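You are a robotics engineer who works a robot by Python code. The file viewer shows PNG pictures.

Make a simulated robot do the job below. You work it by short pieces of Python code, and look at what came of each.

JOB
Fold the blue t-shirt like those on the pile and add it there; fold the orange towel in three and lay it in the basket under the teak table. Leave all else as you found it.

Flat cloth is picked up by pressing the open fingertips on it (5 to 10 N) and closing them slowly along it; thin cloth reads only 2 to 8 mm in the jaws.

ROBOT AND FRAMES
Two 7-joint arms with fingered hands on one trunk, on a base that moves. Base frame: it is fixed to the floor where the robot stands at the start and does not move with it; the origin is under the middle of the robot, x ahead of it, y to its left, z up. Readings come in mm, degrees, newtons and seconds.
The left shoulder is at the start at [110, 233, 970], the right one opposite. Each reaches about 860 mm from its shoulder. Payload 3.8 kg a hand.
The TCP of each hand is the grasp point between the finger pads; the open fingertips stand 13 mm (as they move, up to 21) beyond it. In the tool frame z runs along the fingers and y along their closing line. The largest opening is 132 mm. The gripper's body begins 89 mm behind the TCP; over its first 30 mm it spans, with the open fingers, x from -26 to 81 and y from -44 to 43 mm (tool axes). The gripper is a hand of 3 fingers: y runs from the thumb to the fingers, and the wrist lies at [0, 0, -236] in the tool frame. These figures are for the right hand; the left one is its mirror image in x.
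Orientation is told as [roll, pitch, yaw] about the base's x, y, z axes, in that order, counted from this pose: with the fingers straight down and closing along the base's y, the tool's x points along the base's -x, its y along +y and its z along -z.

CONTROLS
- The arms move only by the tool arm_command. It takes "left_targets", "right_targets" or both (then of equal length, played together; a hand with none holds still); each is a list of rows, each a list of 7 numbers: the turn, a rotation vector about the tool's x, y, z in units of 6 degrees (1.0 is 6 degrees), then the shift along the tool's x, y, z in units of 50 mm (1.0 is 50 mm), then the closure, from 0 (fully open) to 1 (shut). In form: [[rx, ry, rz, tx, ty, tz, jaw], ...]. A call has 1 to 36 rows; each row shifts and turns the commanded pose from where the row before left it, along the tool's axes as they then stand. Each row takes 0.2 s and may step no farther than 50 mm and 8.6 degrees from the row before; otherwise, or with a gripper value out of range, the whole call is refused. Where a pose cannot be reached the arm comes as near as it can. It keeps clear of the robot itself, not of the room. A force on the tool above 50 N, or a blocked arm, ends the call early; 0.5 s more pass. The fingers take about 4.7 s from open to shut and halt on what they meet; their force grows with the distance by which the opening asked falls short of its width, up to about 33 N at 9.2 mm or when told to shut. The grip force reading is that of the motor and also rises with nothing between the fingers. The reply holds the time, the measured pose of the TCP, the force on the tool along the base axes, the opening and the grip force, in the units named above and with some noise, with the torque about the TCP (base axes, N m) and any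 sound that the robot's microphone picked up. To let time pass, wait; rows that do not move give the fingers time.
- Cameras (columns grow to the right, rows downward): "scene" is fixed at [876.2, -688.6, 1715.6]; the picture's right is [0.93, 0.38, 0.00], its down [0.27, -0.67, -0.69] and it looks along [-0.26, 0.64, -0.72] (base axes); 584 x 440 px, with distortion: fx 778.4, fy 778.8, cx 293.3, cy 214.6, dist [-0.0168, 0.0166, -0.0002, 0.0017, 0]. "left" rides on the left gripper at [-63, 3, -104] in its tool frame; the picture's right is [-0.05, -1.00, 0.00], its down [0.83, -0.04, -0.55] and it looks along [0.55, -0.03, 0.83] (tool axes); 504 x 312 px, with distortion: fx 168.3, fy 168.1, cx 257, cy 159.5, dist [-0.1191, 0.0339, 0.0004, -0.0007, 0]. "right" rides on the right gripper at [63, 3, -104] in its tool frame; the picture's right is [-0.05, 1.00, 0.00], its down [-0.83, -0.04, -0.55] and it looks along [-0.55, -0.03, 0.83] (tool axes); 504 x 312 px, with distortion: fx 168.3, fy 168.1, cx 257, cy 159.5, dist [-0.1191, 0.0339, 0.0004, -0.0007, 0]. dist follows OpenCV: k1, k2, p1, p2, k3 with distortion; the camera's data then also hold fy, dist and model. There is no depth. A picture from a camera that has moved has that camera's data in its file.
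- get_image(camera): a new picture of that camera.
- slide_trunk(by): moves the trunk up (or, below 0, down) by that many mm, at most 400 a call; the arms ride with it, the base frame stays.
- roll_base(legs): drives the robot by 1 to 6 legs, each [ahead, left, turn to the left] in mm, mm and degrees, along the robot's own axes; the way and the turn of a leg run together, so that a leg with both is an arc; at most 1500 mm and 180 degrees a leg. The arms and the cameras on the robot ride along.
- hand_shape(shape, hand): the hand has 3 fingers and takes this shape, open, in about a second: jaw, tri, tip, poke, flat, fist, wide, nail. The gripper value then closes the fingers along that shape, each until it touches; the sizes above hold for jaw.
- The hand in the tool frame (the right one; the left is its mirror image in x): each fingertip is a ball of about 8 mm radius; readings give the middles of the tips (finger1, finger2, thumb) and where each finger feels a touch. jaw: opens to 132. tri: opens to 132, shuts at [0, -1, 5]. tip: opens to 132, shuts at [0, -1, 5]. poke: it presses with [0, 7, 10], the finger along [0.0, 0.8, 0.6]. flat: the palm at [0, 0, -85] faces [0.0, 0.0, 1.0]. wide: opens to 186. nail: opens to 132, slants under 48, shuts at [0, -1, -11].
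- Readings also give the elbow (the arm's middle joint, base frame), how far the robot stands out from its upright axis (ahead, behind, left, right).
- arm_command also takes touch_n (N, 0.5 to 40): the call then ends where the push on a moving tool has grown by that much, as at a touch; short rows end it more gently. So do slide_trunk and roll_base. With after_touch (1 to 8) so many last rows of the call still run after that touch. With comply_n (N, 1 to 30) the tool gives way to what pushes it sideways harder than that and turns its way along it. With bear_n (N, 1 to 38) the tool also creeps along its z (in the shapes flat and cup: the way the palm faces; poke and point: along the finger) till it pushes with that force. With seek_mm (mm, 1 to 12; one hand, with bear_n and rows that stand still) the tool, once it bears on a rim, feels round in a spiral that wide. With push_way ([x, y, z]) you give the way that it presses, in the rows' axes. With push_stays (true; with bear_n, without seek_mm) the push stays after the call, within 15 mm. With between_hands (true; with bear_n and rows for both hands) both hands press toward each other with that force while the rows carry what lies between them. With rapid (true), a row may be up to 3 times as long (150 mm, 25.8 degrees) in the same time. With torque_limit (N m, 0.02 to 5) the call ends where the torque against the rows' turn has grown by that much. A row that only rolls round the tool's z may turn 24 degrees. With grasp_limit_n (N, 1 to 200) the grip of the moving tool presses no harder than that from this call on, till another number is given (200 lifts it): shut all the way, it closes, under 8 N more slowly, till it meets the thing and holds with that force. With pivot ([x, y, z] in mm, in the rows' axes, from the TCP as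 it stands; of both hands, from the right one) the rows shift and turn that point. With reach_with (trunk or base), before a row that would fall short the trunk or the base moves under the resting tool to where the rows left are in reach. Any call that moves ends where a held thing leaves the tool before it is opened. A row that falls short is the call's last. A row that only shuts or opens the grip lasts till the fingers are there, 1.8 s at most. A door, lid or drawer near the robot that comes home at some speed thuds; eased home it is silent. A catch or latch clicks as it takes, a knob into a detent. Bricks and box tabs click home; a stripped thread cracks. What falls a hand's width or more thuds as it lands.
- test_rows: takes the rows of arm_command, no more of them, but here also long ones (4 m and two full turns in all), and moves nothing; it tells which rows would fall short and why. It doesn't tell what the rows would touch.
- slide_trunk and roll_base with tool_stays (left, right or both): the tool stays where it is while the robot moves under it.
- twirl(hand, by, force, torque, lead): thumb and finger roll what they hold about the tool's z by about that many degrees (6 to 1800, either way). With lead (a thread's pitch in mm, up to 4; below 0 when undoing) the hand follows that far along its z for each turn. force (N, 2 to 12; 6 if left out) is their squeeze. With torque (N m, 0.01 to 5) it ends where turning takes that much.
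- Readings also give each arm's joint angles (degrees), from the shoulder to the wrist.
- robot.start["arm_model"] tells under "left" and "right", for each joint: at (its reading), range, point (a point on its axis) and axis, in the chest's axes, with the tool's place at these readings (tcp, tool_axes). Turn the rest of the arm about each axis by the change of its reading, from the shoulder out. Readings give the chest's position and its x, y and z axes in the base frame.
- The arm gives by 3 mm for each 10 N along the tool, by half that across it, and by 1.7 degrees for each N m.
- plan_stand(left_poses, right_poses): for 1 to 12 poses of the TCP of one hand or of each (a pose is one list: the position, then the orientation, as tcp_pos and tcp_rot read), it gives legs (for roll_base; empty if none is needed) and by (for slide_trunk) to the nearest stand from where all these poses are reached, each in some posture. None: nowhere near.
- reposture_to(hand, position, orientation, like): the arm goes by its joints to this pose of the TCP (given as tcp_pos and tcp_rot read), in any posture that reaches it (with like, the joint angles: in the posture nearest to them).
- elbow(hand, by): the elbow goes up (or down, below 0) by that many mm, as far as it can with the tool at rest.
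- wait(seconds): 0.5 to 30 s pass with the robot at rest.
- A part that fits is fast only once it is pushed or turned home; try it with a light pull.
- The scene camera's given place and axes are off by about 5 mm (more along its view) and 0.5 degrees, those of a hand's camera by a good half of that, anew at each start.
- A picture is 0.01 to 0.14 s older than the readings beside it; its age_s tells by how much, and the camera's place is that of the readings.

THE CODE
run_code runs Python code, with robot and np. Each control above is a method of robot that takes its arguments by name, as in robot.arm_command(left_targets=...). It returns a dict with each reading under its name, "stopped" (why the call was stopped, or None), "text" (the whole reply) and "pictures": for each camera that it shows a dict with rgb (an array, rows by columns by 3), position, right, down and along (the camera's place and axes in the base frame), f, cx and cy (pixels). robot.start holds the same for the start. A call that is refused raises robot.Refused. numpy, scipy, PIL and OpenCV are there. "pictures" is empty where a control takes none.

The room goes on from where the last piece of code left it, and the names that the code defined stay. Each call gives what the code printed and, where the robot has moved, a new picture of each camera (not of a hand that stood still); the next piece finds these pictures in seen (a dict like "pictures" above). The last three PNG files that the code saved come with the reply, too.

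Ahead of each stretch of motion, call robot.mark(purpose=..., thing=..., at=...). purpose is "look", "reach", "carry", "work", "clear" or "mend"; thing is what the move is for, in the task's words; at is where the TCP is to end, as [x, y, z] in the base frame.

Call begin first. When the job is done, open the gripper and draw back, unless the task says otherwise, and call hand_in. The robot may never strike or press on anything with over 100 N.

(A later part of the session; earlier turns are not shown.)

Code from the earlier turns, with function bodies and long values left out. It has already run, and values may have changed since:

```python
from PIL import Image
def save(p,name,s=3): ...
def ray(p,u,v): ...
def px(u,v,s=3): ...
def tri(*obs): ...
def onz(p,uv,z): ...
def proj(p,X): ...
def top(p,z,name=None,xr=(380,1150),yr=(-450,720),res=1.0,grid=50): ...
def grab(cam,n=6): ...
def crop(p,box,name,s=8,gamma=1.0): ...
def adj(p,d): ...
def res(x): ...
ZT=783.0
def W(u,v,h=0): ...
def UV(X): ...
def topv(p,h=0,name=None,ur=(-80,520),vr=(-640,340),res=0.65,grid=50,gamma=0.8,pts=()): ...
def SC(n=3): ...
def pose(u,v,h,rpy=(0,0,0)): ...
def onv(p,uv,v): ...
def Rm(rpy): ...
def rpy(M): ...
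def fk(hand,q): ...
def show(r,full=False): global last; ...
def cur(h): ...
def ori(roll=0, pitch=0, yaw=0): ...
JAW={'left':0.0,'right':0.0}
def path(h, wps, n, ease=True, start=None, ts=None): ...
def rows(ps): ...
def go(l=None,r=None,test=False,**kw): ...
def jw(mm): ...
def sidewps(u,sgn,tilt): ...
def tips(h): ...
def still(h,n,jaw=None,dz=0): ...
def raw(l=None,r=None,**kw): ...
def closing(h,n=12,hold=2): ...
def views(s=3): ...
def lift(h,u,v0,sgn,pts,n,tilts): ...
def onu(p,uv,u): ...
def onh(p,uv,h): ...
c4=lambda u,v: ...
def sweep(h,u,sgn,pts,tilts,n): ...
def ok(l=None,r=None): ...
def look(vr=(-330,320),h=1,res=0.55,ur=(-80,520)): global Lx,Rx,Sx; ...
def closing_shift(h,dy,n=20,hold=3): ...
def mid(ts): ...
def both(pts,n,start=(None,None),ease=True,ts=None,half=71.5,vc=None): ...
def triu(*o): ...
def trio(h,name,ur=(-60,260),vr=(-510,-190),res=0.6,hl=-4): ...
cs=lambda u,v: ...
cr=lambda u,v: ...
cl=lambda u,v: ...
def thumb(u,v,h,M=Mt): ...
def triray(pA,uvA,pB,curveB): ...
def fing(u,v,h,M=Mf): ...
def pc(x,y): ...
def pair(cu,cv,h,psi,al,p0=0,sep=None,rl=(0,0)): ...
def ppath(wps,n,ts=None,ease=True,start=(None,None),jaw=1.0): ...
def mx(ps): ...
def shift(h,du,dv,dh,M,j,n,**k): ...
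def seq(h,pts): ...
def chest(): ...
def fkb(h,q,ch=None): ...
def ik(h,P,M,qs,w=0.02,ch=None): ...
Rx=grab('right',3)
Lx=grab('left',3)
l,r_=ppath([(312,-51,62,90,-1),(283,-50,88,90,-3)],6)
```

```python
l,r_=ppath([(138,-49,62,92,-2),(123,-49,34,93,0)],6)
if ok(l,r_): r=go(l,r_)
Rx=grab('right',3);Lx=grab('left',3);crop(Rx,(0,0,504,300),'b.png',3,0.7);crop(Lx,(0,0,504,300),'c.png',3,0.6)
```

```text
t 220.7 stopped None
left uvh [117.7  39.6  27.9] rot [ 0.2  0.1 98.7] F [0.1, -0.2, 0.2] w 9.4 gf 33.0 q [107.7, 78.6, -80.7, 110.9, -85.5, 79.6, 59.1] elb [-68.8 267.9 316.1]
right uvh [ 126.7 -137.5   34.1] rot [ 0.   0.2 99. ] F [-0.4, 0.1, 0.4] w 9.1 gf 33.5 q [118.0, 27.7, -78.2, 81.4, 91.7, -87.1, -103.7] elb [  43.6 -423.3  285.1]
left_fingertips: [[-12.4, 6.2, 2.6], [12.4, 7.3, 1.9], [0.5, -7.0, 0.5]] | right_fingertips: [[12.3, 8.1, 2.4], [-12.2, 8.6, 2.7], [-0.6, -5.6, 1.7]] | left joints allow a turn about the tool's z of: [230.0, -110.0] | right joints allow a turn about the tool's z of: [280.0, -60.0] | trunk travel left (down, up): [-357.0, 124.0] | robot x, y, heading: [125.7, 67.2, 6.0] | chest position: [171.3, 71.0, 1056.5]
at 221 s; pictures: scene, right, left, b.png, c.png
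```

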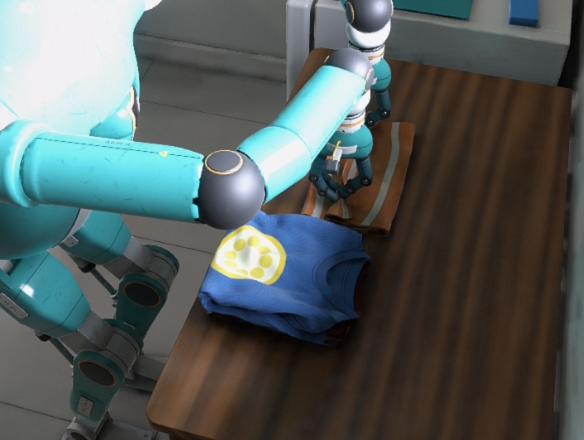

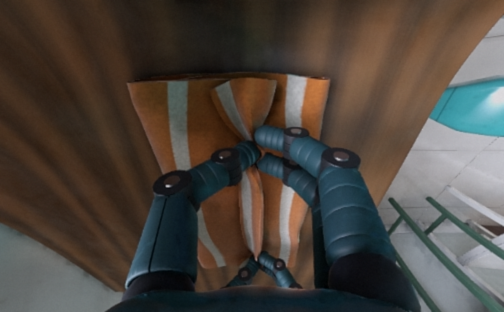

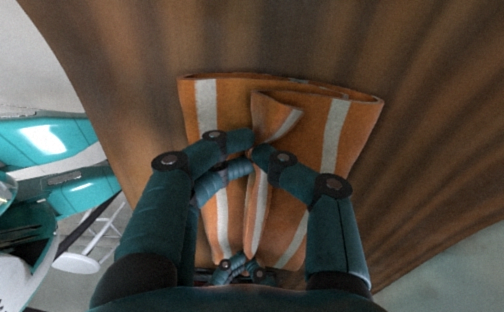

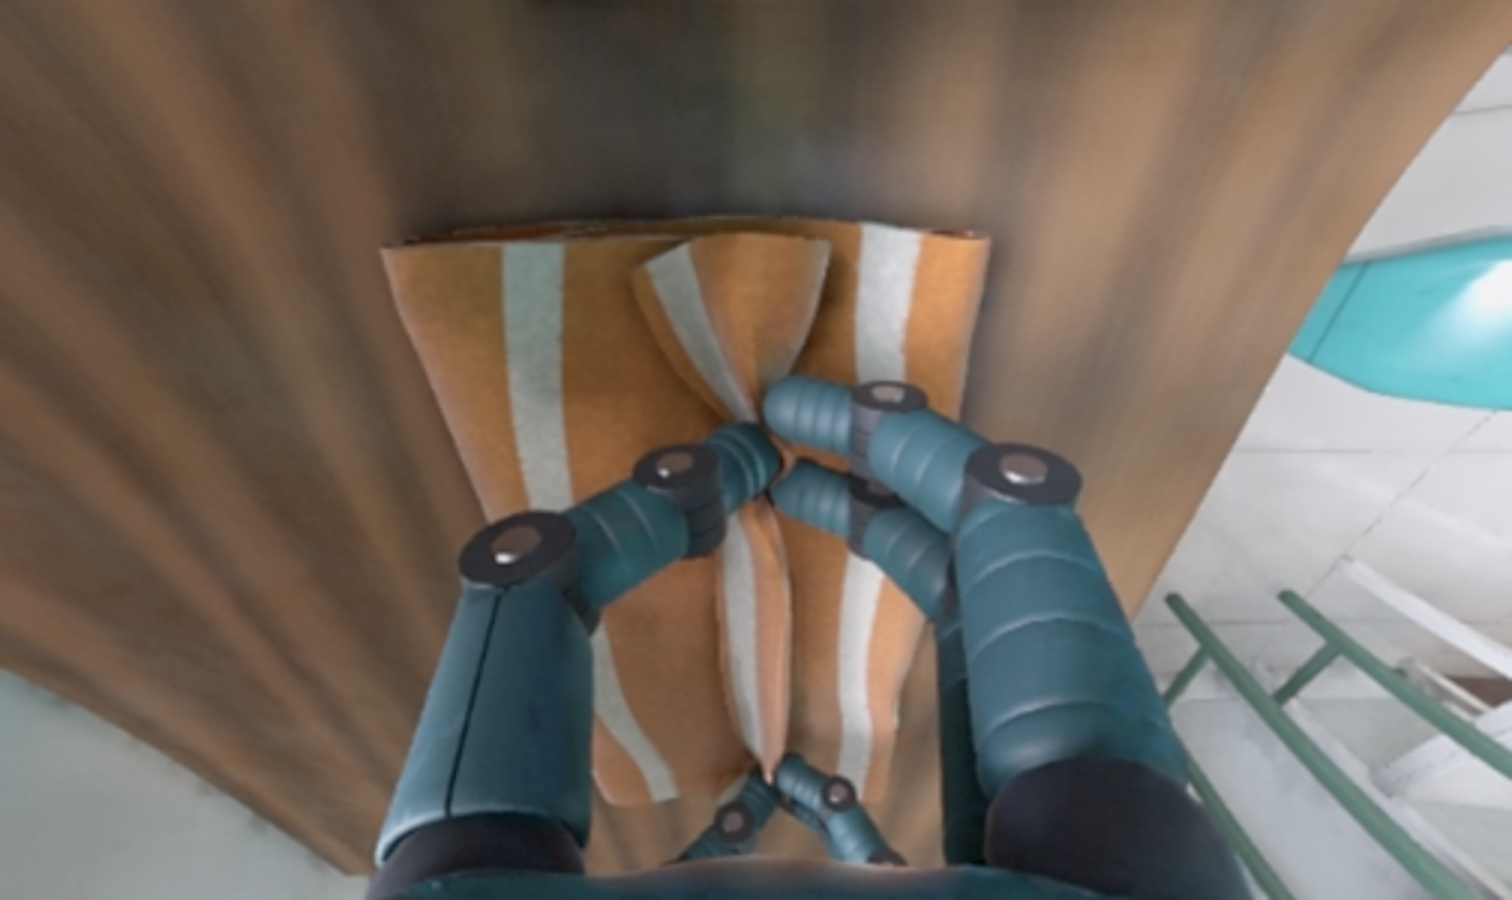

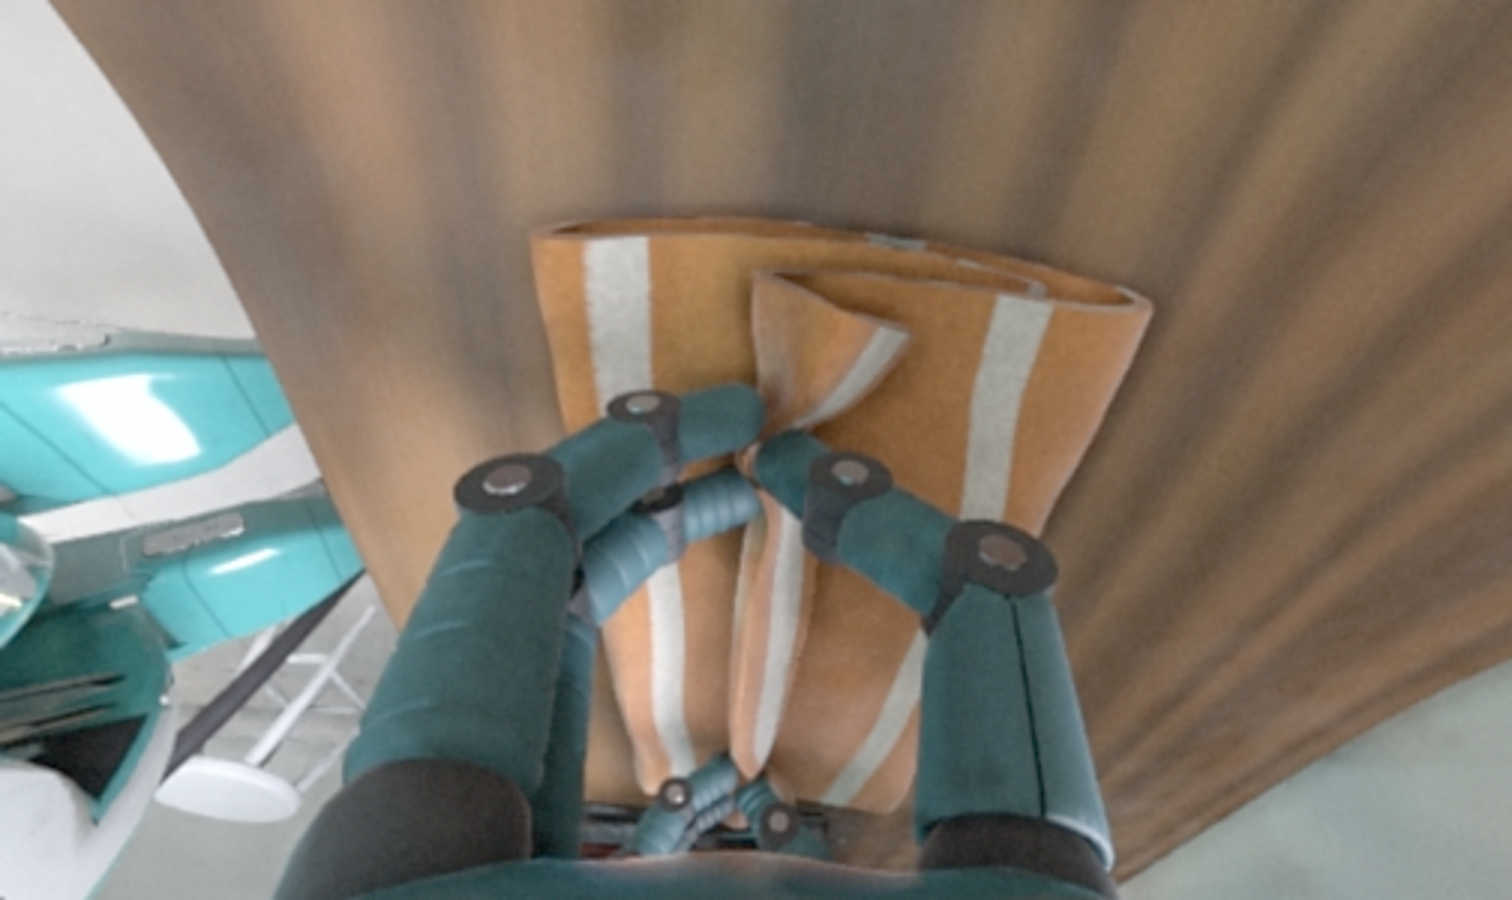

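```python
robot.mark(purpose="clear",thing="orange towel",at=[float(x) for x in W(122,-49,66)])
l,r_=ppath([(122,-49,35,93,0),(122,-49,46,93,0),(122,-49,66,93,0)],10,ts=[0,4,7,10],ease=False,jaw=[jw(20),jw(36),jw(52)])
for p in (l,r_):
    for i in (1,2,3): p[i]=(p[i][0],p[i][1],jw(20))
if ok(l,r_): r=go(l,r_)
Rx=grab('right',3);Lx=grab('left',3);crop(Rx,(0,0,504,300),'b.png',3,0.7);crop(Lx,(0,0,504,300),'c.png',3,0.6)
```

```text
t 223.1 stopped None
left uvh [118.   38.7  60.1] rot [-0.3  0.  99.2] F [-0.2, 0.3, 0.1] w 50.9 gf 0.1 q [110.4, 79.7, -78.7, 111.3, -83.0, 83.1, 59.5] elb [-71.7 268.1 328. ]
right uvh [ 127.8 -137.9   66.6] rot [ 0.2 -0.4 99. ] F [-0.1, 0.2, 0.1] w 51.4 gf 0.0 q [120.8, 28.9, -76.9, 81.5, 94.7, -88.9, -104.1] elb [  42.2 -426.1  305. ]
left_fingertips: [[-12.2, 33.0, 4.8], [12.6, 32.9, 4.6], [-0.7, -34.6, 4.2]] | right_fingertips: [[12.2, 34.2, 5.3], [-11.7, 34.0, 5.8], [-0.2, -34.4, 4.2]] | left joints allow a turn about the tool's z of: [230.0, -110.0] | right joints allow a turn about the tool's z of: [280.0, -60.0] | trunk travel left (down, up): [-357.0, 124.0] | robot x, y, heading: [125.7, 67.2, 6.0] | chest position: [171.4, 71.0, 1056.8]
at 223 s; pictures: scene, right, left, b.png, c.png
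```

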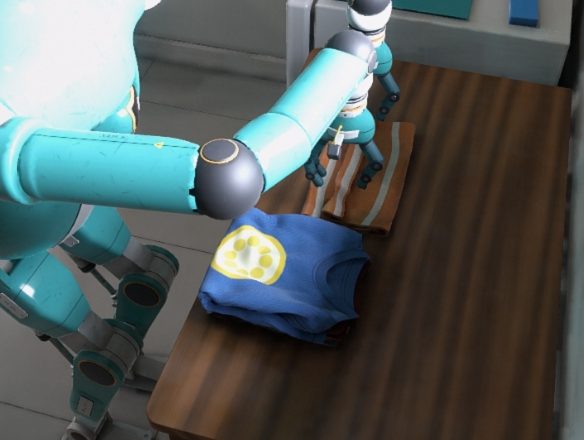

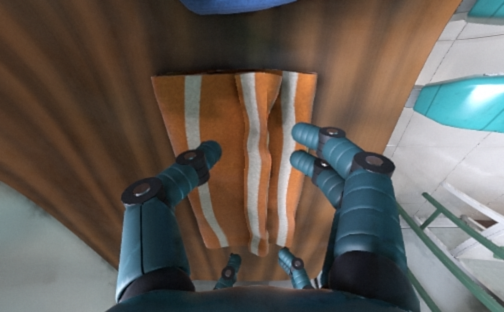

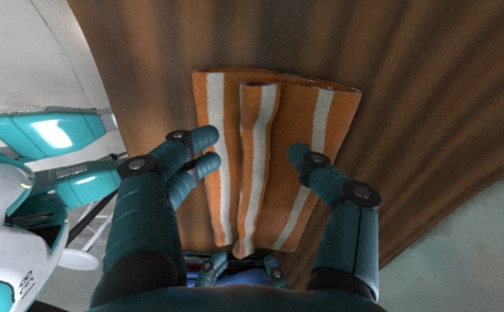

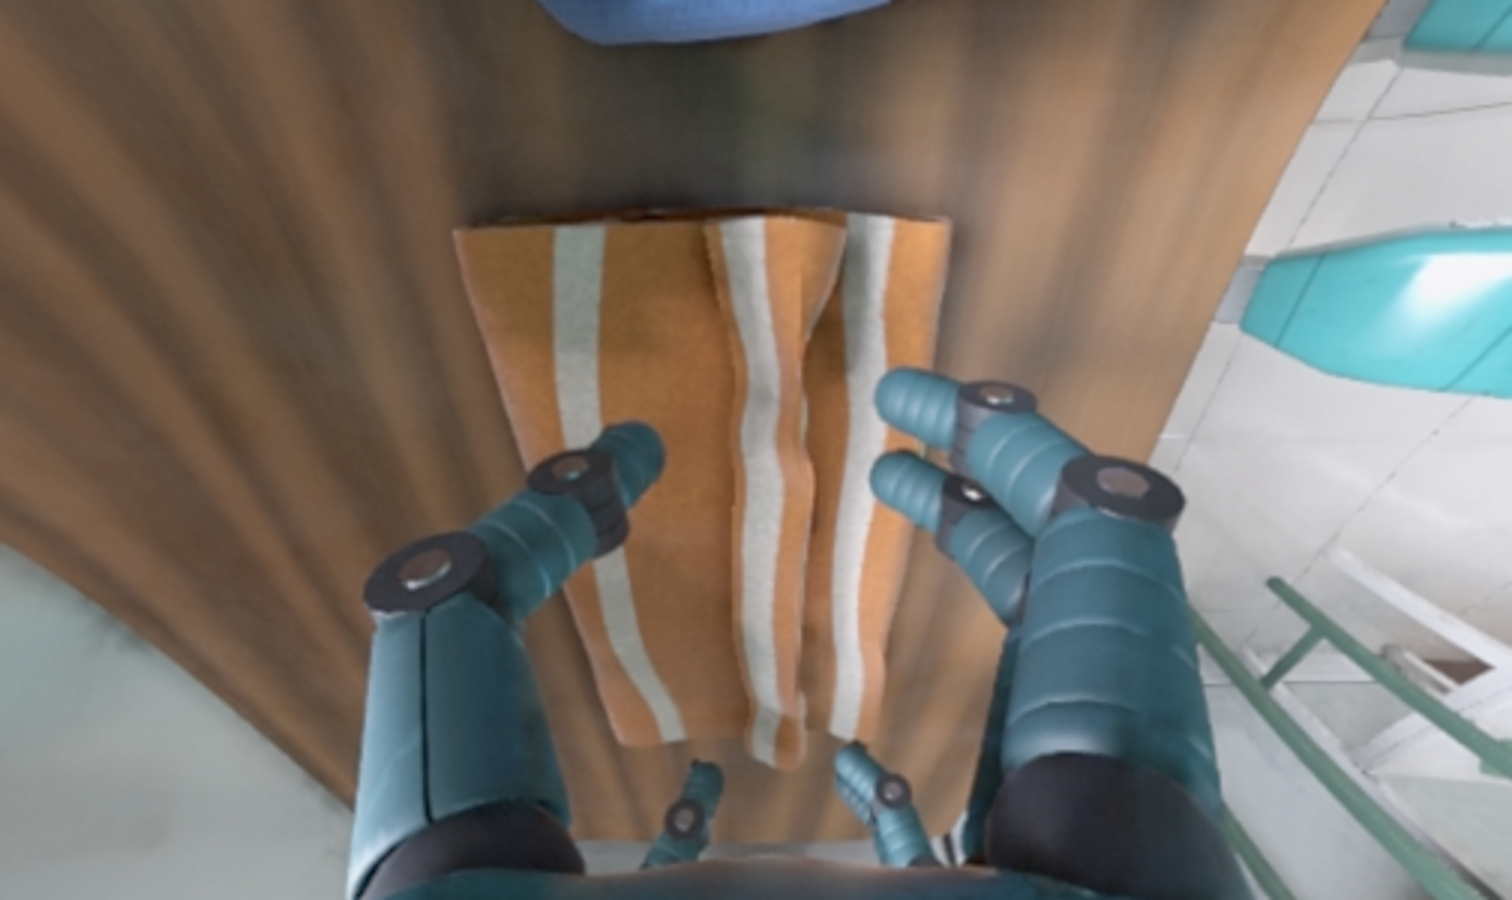

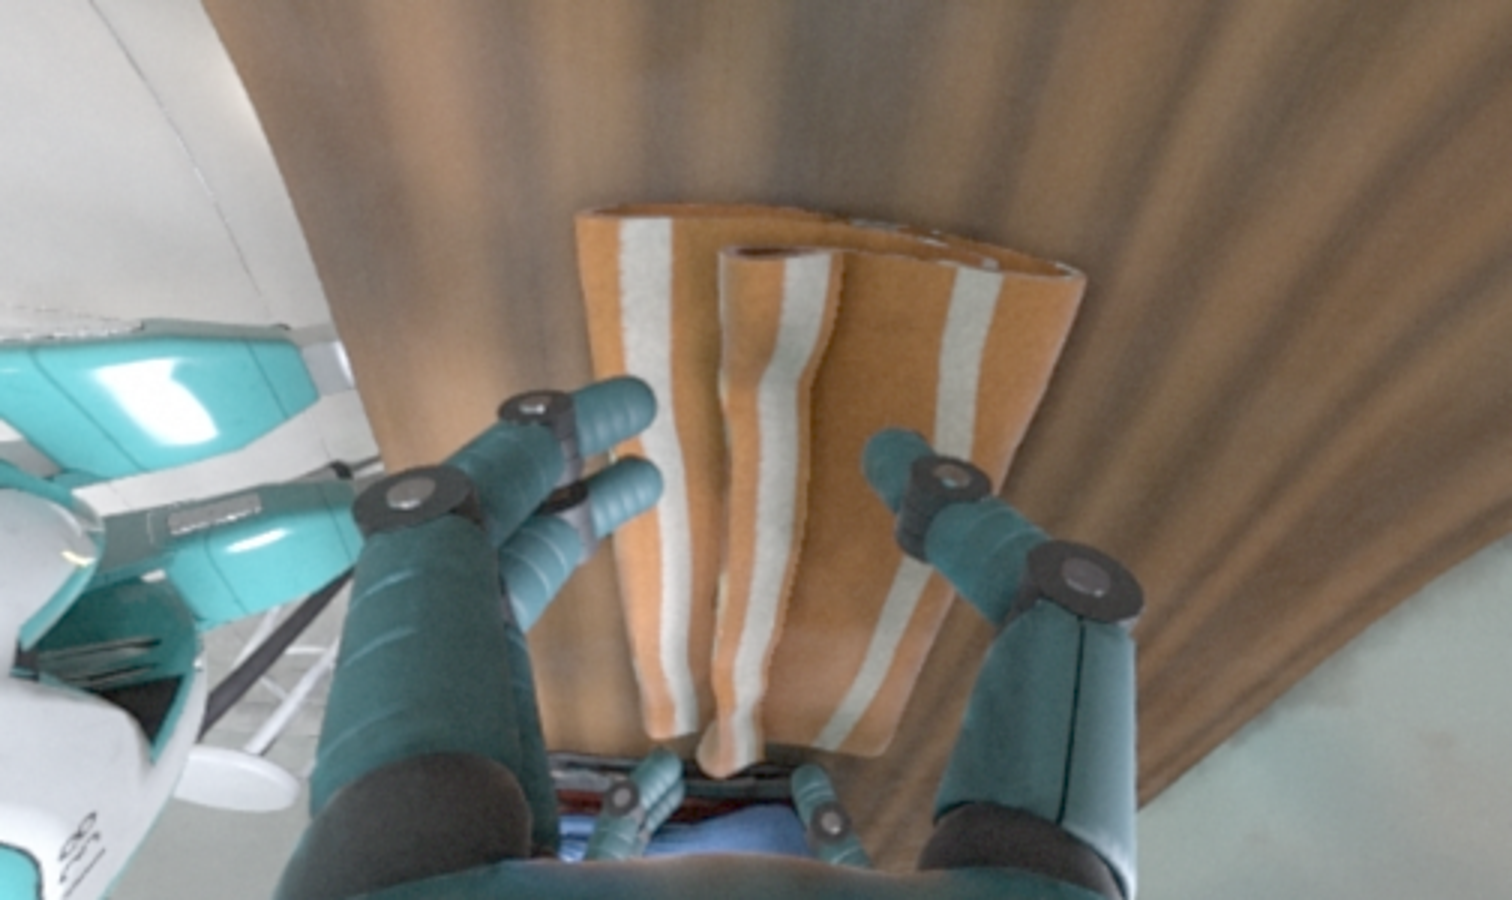

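```python
print([np.round(onh(Rx,px(*q),20)) for q in ((705,225),(735,400),(845,228),(803,400))],[np.round(onh(Lx,px(*q),14)) for q in ((843,255),(810,400),(720,255),(725,400))])
robot.mark(purpose="work",thing="orange towel",at=[float(x) for x in W(48,-49,31)])
SEP=165.
l,r_=ppath([(122,-49,42,92,-6),(118,-49,31,92,-8)],4,jaw=JAW['left'])
l2,r2=ppath([(46,-49,31,92,-8)],7,start=(l[-1],r_[-1]),jaw=JAW['left'])
g=ok(l+l2[1:],r_+r2[1:]);print(g)
if g:
    r=go(l,r_)
    print(np.round(tips('left'),1),np.round(tips('right'),1))
    Rx=grab('right',3);Lx=grab('left',3);crop(Rx,(130,40,400,290),'b.png',4,0.7);crop(Lx,(130,40,400,290),'c.png',4,0.6)
```

```text
[array([ 146., -184.,   20.]), array([ 140., -130.,   20.]), array([ 108., -183.,   20.]), array([ 118., -130.,   20.])] [array([134.,  79.,  14.]), array([132.,  33.,  14.]), array([100.,  75.,  14.]), array([104.,  30.,  14.])]
True
t 224.3 stopped None
left uvh [115.1  34.2  24.8] rot [ 8.3  0.  97.8] F [0.3, 0.2, 0.5] w 51.0 gf 0.0 q [107.2, 74.2, -80.1, 103.3, -79.2, 85.1, 54.1] elb [-51.  252.1 307. ]
right uvh [ 120.5 -131.3   30.2] rot [ 8.   0.1 97.8] F [0.1, 0.1, 0.0] w 51.5 gf 0.0 q [117.0, 24.4, -77.0, 72.8, 97.7, -90.3, -108.2] elb [  42.4 -407.1  276. ]
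left_fingertips: [[-12.0, 34.1, 4.5], [12.6, 32.9, 4.6], [-0.7, -34.6, 4.2]] | right_fingertips: [[12.2, 34.2, 5.3], [-11.7, 34.0, 5.8], [-0.2, -34.4, 4.2]] | left joints allow a turn about the tool's z of: [220.0, -120.0] | right joints allow a turn about the tool's z of: [300.0, -60.0] | trunk travel left (down, up): [-357.0, 124.0] | robot x, y, heading: [125.7, 67.2, 6.0] | chest position: [171.4, 71.0, 1056.8]
[[ 80.4  45.1  25.3]
 [ 82.4  20.5  25. ]
 [148.7  36.   15.6]] [[  86.3 -144.6   29.7]
 [  85.6 -120.7   29.2]
 [ 153.9 -130.    21.3]]
at 224 s; pictures: scene, right, left, b.png, c.png
```

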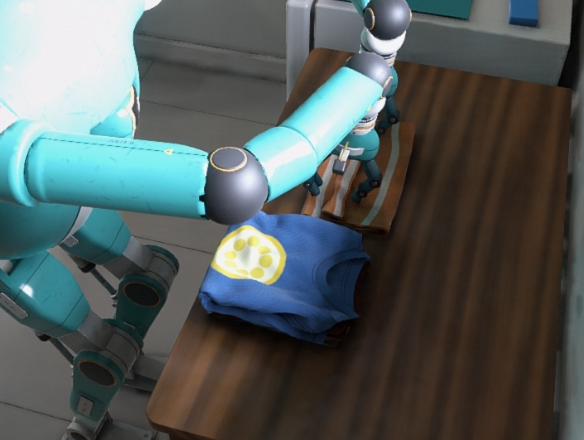

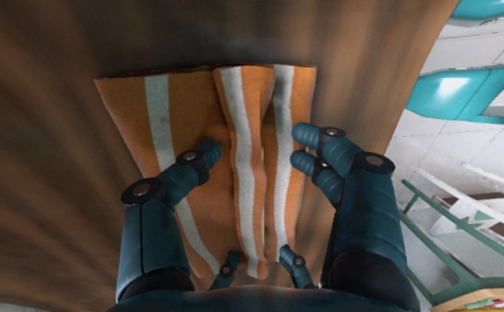

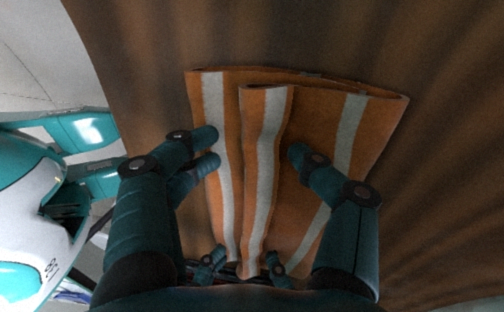

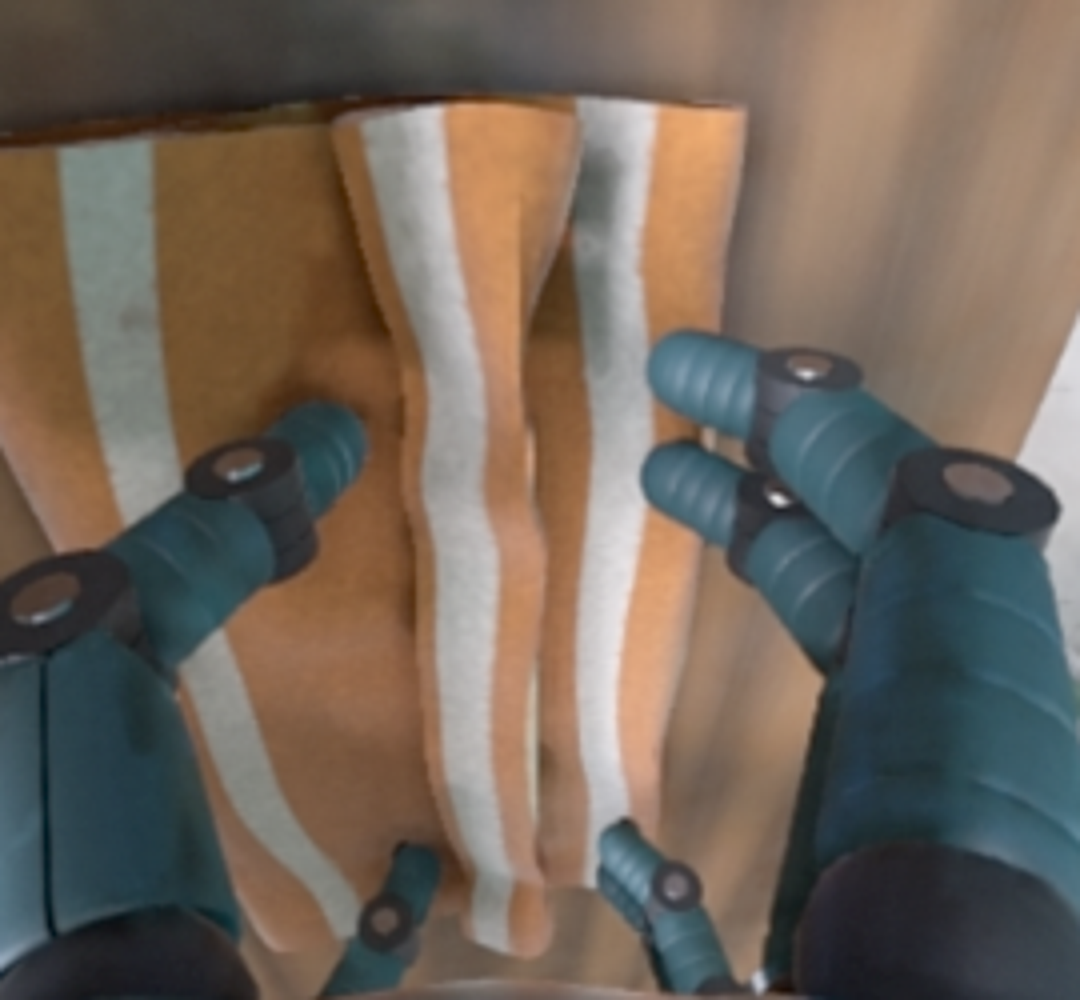

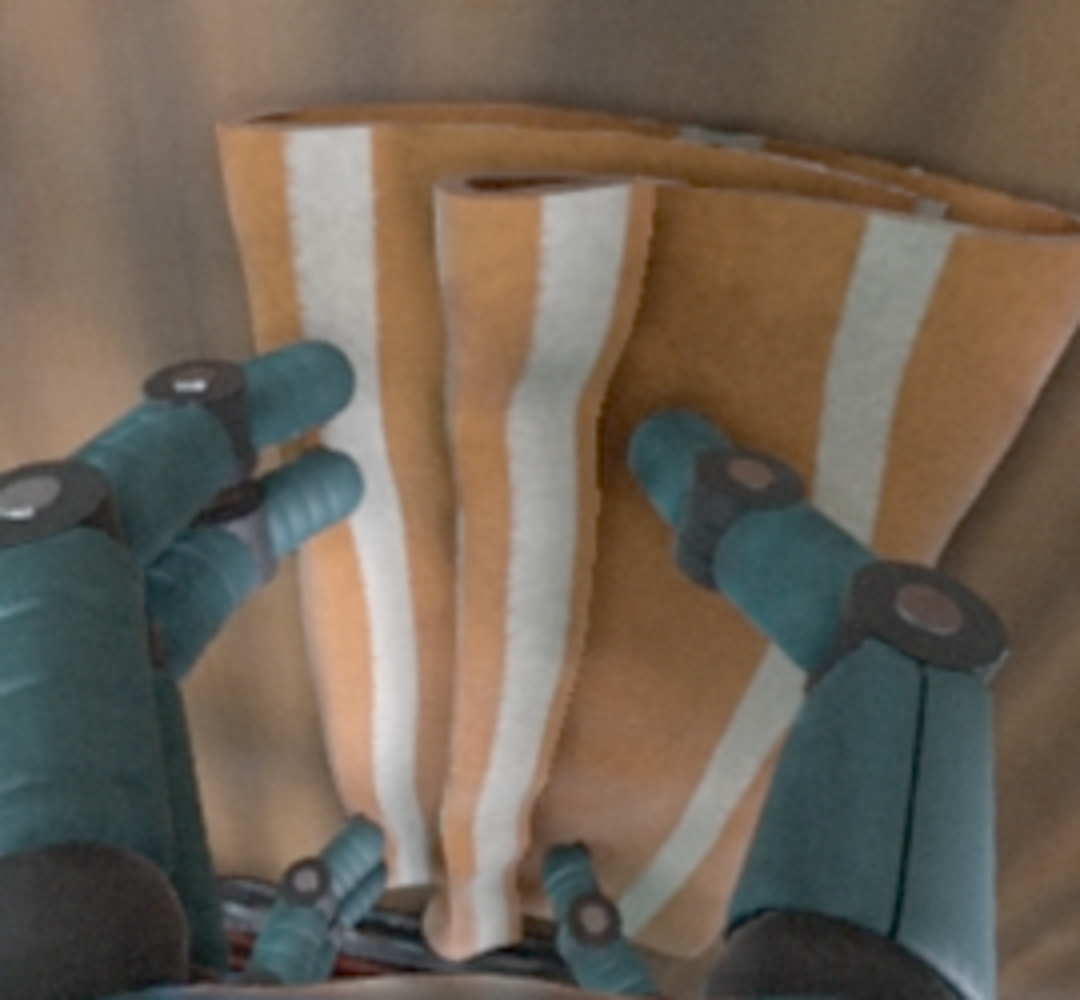

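```python
l,r_=ppath([(50,-49,31.5,92,-8)],7,jaw=JAW['left'])
r=go(l,r_)
look(vr=(-300,200),h=10,res=0.55,ur=(-40,400))
```

```text
t 226.2 stopped None
left uvh [47.1 32.7 25.7] rot [ 8.   0.  97.9] F [0.6, -0.2, 0.4] w 52.2 gf 0.0 q [106.6, 81.7, -80.6, 119.9, -79.9, 82.0, 63.0] elb [-81.8 278.5 317.8]
right uvh [  53.6 -131.6   31.6] rot [ 7.9  0.1 97.7] F [0.0, 0.0, 0.1] w 51.7 gf 0.2 q [116.8, 27.8, -77.3, 90.0, 98.0, -88.1, -94.6] elb [  43.2 -426.2  279. ]
left_fingertips: [[-12.0, 34.1, 4.5], [12.6, 32.9, 4.6], [-0.1, -35.2, 3.1]] | right_fingertips: [[12.2, 34.2, 5.3], [-11.7, 34.0, 5.8], [-0.2, -34.4, 4.2]] | left joints allow a turn about the tool's z of: [230.0, -110.0] | right joints allow a turn about the tool's z of: [300.0, -70.0] | trunk travel left (down, up): [-357.0, 124.0] | robot x, y, heading: [125.7, 67.2, 6.0] | chest position: [171.4, 70.9, 1056.5]
at 226 s; pictures: scene, right, left, t1.png, b.png, c.png
```

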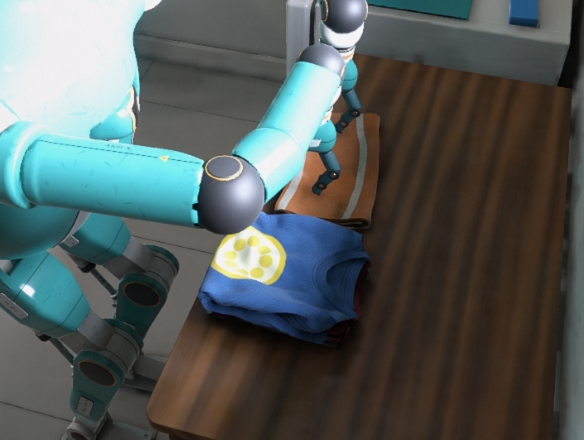

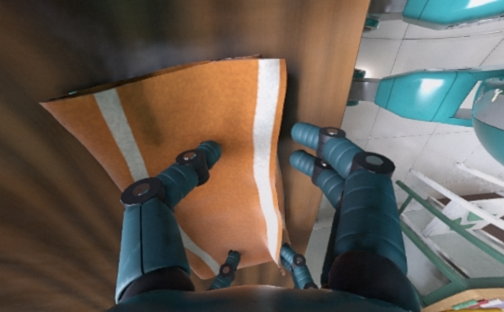

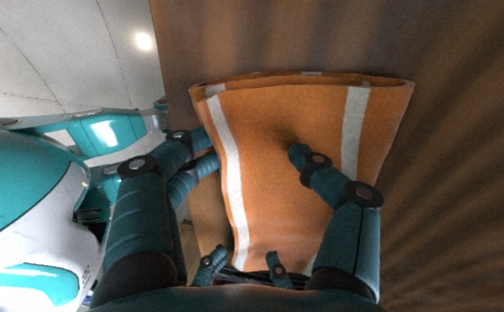

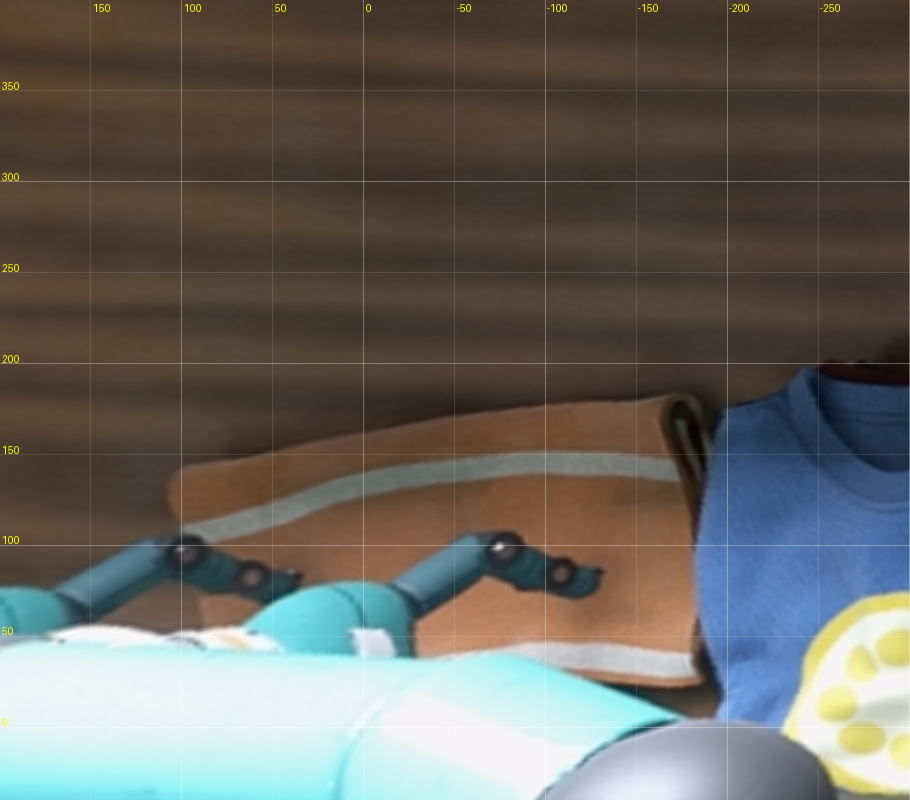

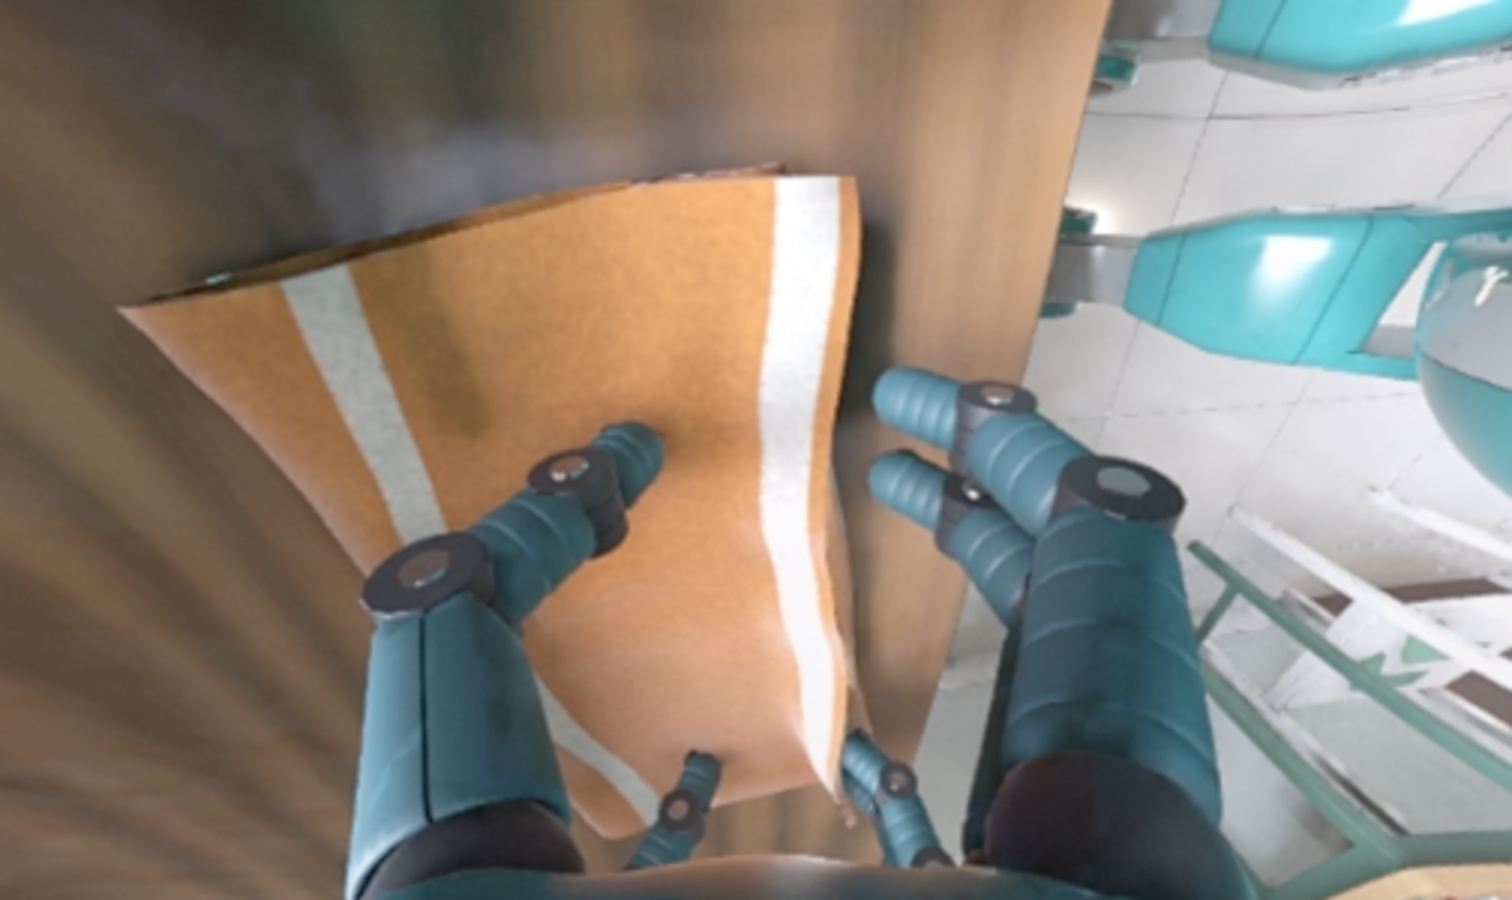

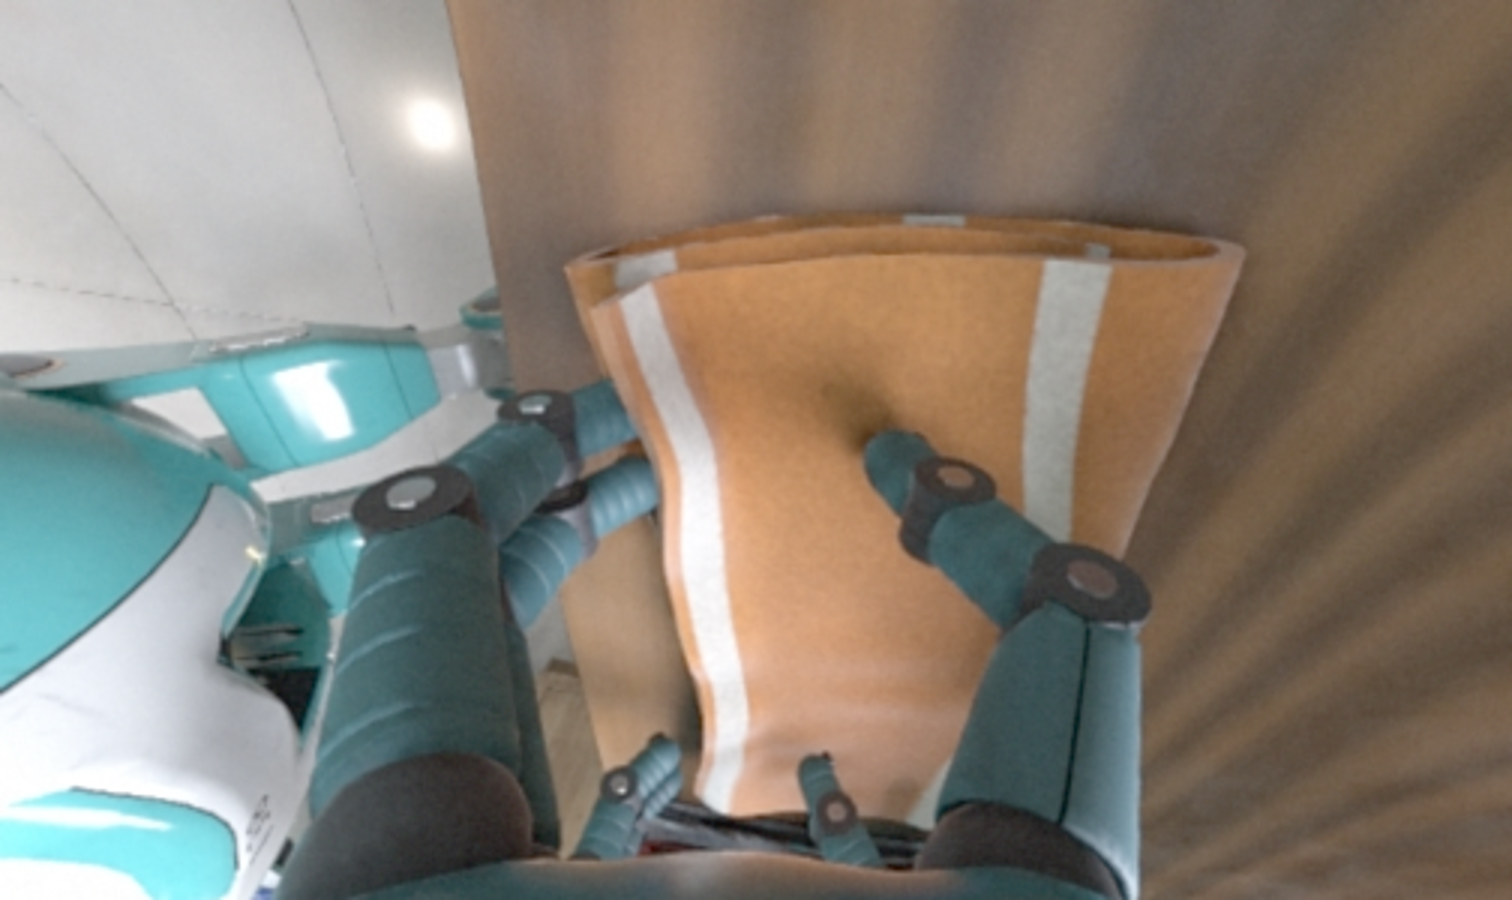

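```python
robot.mark(purpose="clear",thing="orange towel",at=[float(x) for x in W(20,-49,60)])
j=jw(66)
l=path('left',[(W(42,32.5,28),ori(yaw=92,pitch=1),jw(56)),(W(27,31,31),ori(yaw=93,pitch=-3),jw(60)),(W(10,27,55),ori(yaw=94,pitch=-6),j)],7,ts=[0,2,4,7],ease=False)
r_=path('right',[(W(51,-131,37),ori(yaw=92,pitch=3),jw(56)),(W(44,-128,46),ori(yaw=93,pitch=-1),jw(60)),(W(30,-123,61),ori(yaw=94,pitch=-6),j)],7,ts=[0,2,4,7],ease=False)
if ok(l,r_): r=go(l,r_)
Sx=SC();Rx=grab('right',3);Lx=grab('left',3)
a=topv(Rx,12,None,vr=(-240,-20),ur=(-80,220),res=0.35,grid=20,pts=tips('right'))
b=topv(Lx,6,None,vr=(-90,130),ur=(-80,220),res=0.35,grid=20,pts=tips('left'))
I=Image.new('RGB',(a.width*2,a.height));I.paste(b,(0,0));I.paste(a,(a.width,0));I.save('t1.png')
a=topv(Rx,-ZT,None,vr=(-1100,900),ur=(-1600,0),res=2.6,grid=200,gamma=1)
b=topv(Lx,-ZT,None,vr=(-1100,900),ur=(-1600,0),res=2.6,grid=200,gamma=1)
I=Image.new('RGB',(a.width*2,a.height));I.paste(b,(0,0));I.paste(a,(a.width,0));I.save('t2.png')
```

```text
t 228.2 stopped None
left uvh [ 9.4 27.4 54.3] rot [-6.3  0.4 99.9] F [0.2, 0.2, 0.1] w 65.4 gf 0.1 q [110.6, 90.9, -79.6, 140.7, -90.6, 77.6, 79.9] elb [-122.5  302.   342. ]
right uvh [  29.4 -122.8   61.1] rot [ -5.9   0.6 100. ] F [-0.2, 0.1, 0.0] w 65.0 gf 0.1 q [122.7, 28.1, -78.0, 104.2, 89.2, -87.9, -81.1] elb [  42.  -418.2  311.9]
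left_fingertips: [[-12.9, 41.3, 4.7], [11.9, 41.1, 5.6], [0.2, -42.0, 4.0]] | right_fingertips: [[12.2, 41.5, 4.9], [-11.7, 41.1, 4.6], [0.5, -41.5, 4.8]] | left joints allow a turn about the tool's z of: [250.0, -90.0] | right joints allow a turn about the tool's z of: [250.0, -90.0] | trunk travel left (down, up): [-357.0, 124.0] | robot x, y, heading: [125.7, 67.2, 6.0] | chest position: [172.0, 71.0, 1055.5]
at 228 s; pictures: scene, right, left, t1.png, t2.png
```

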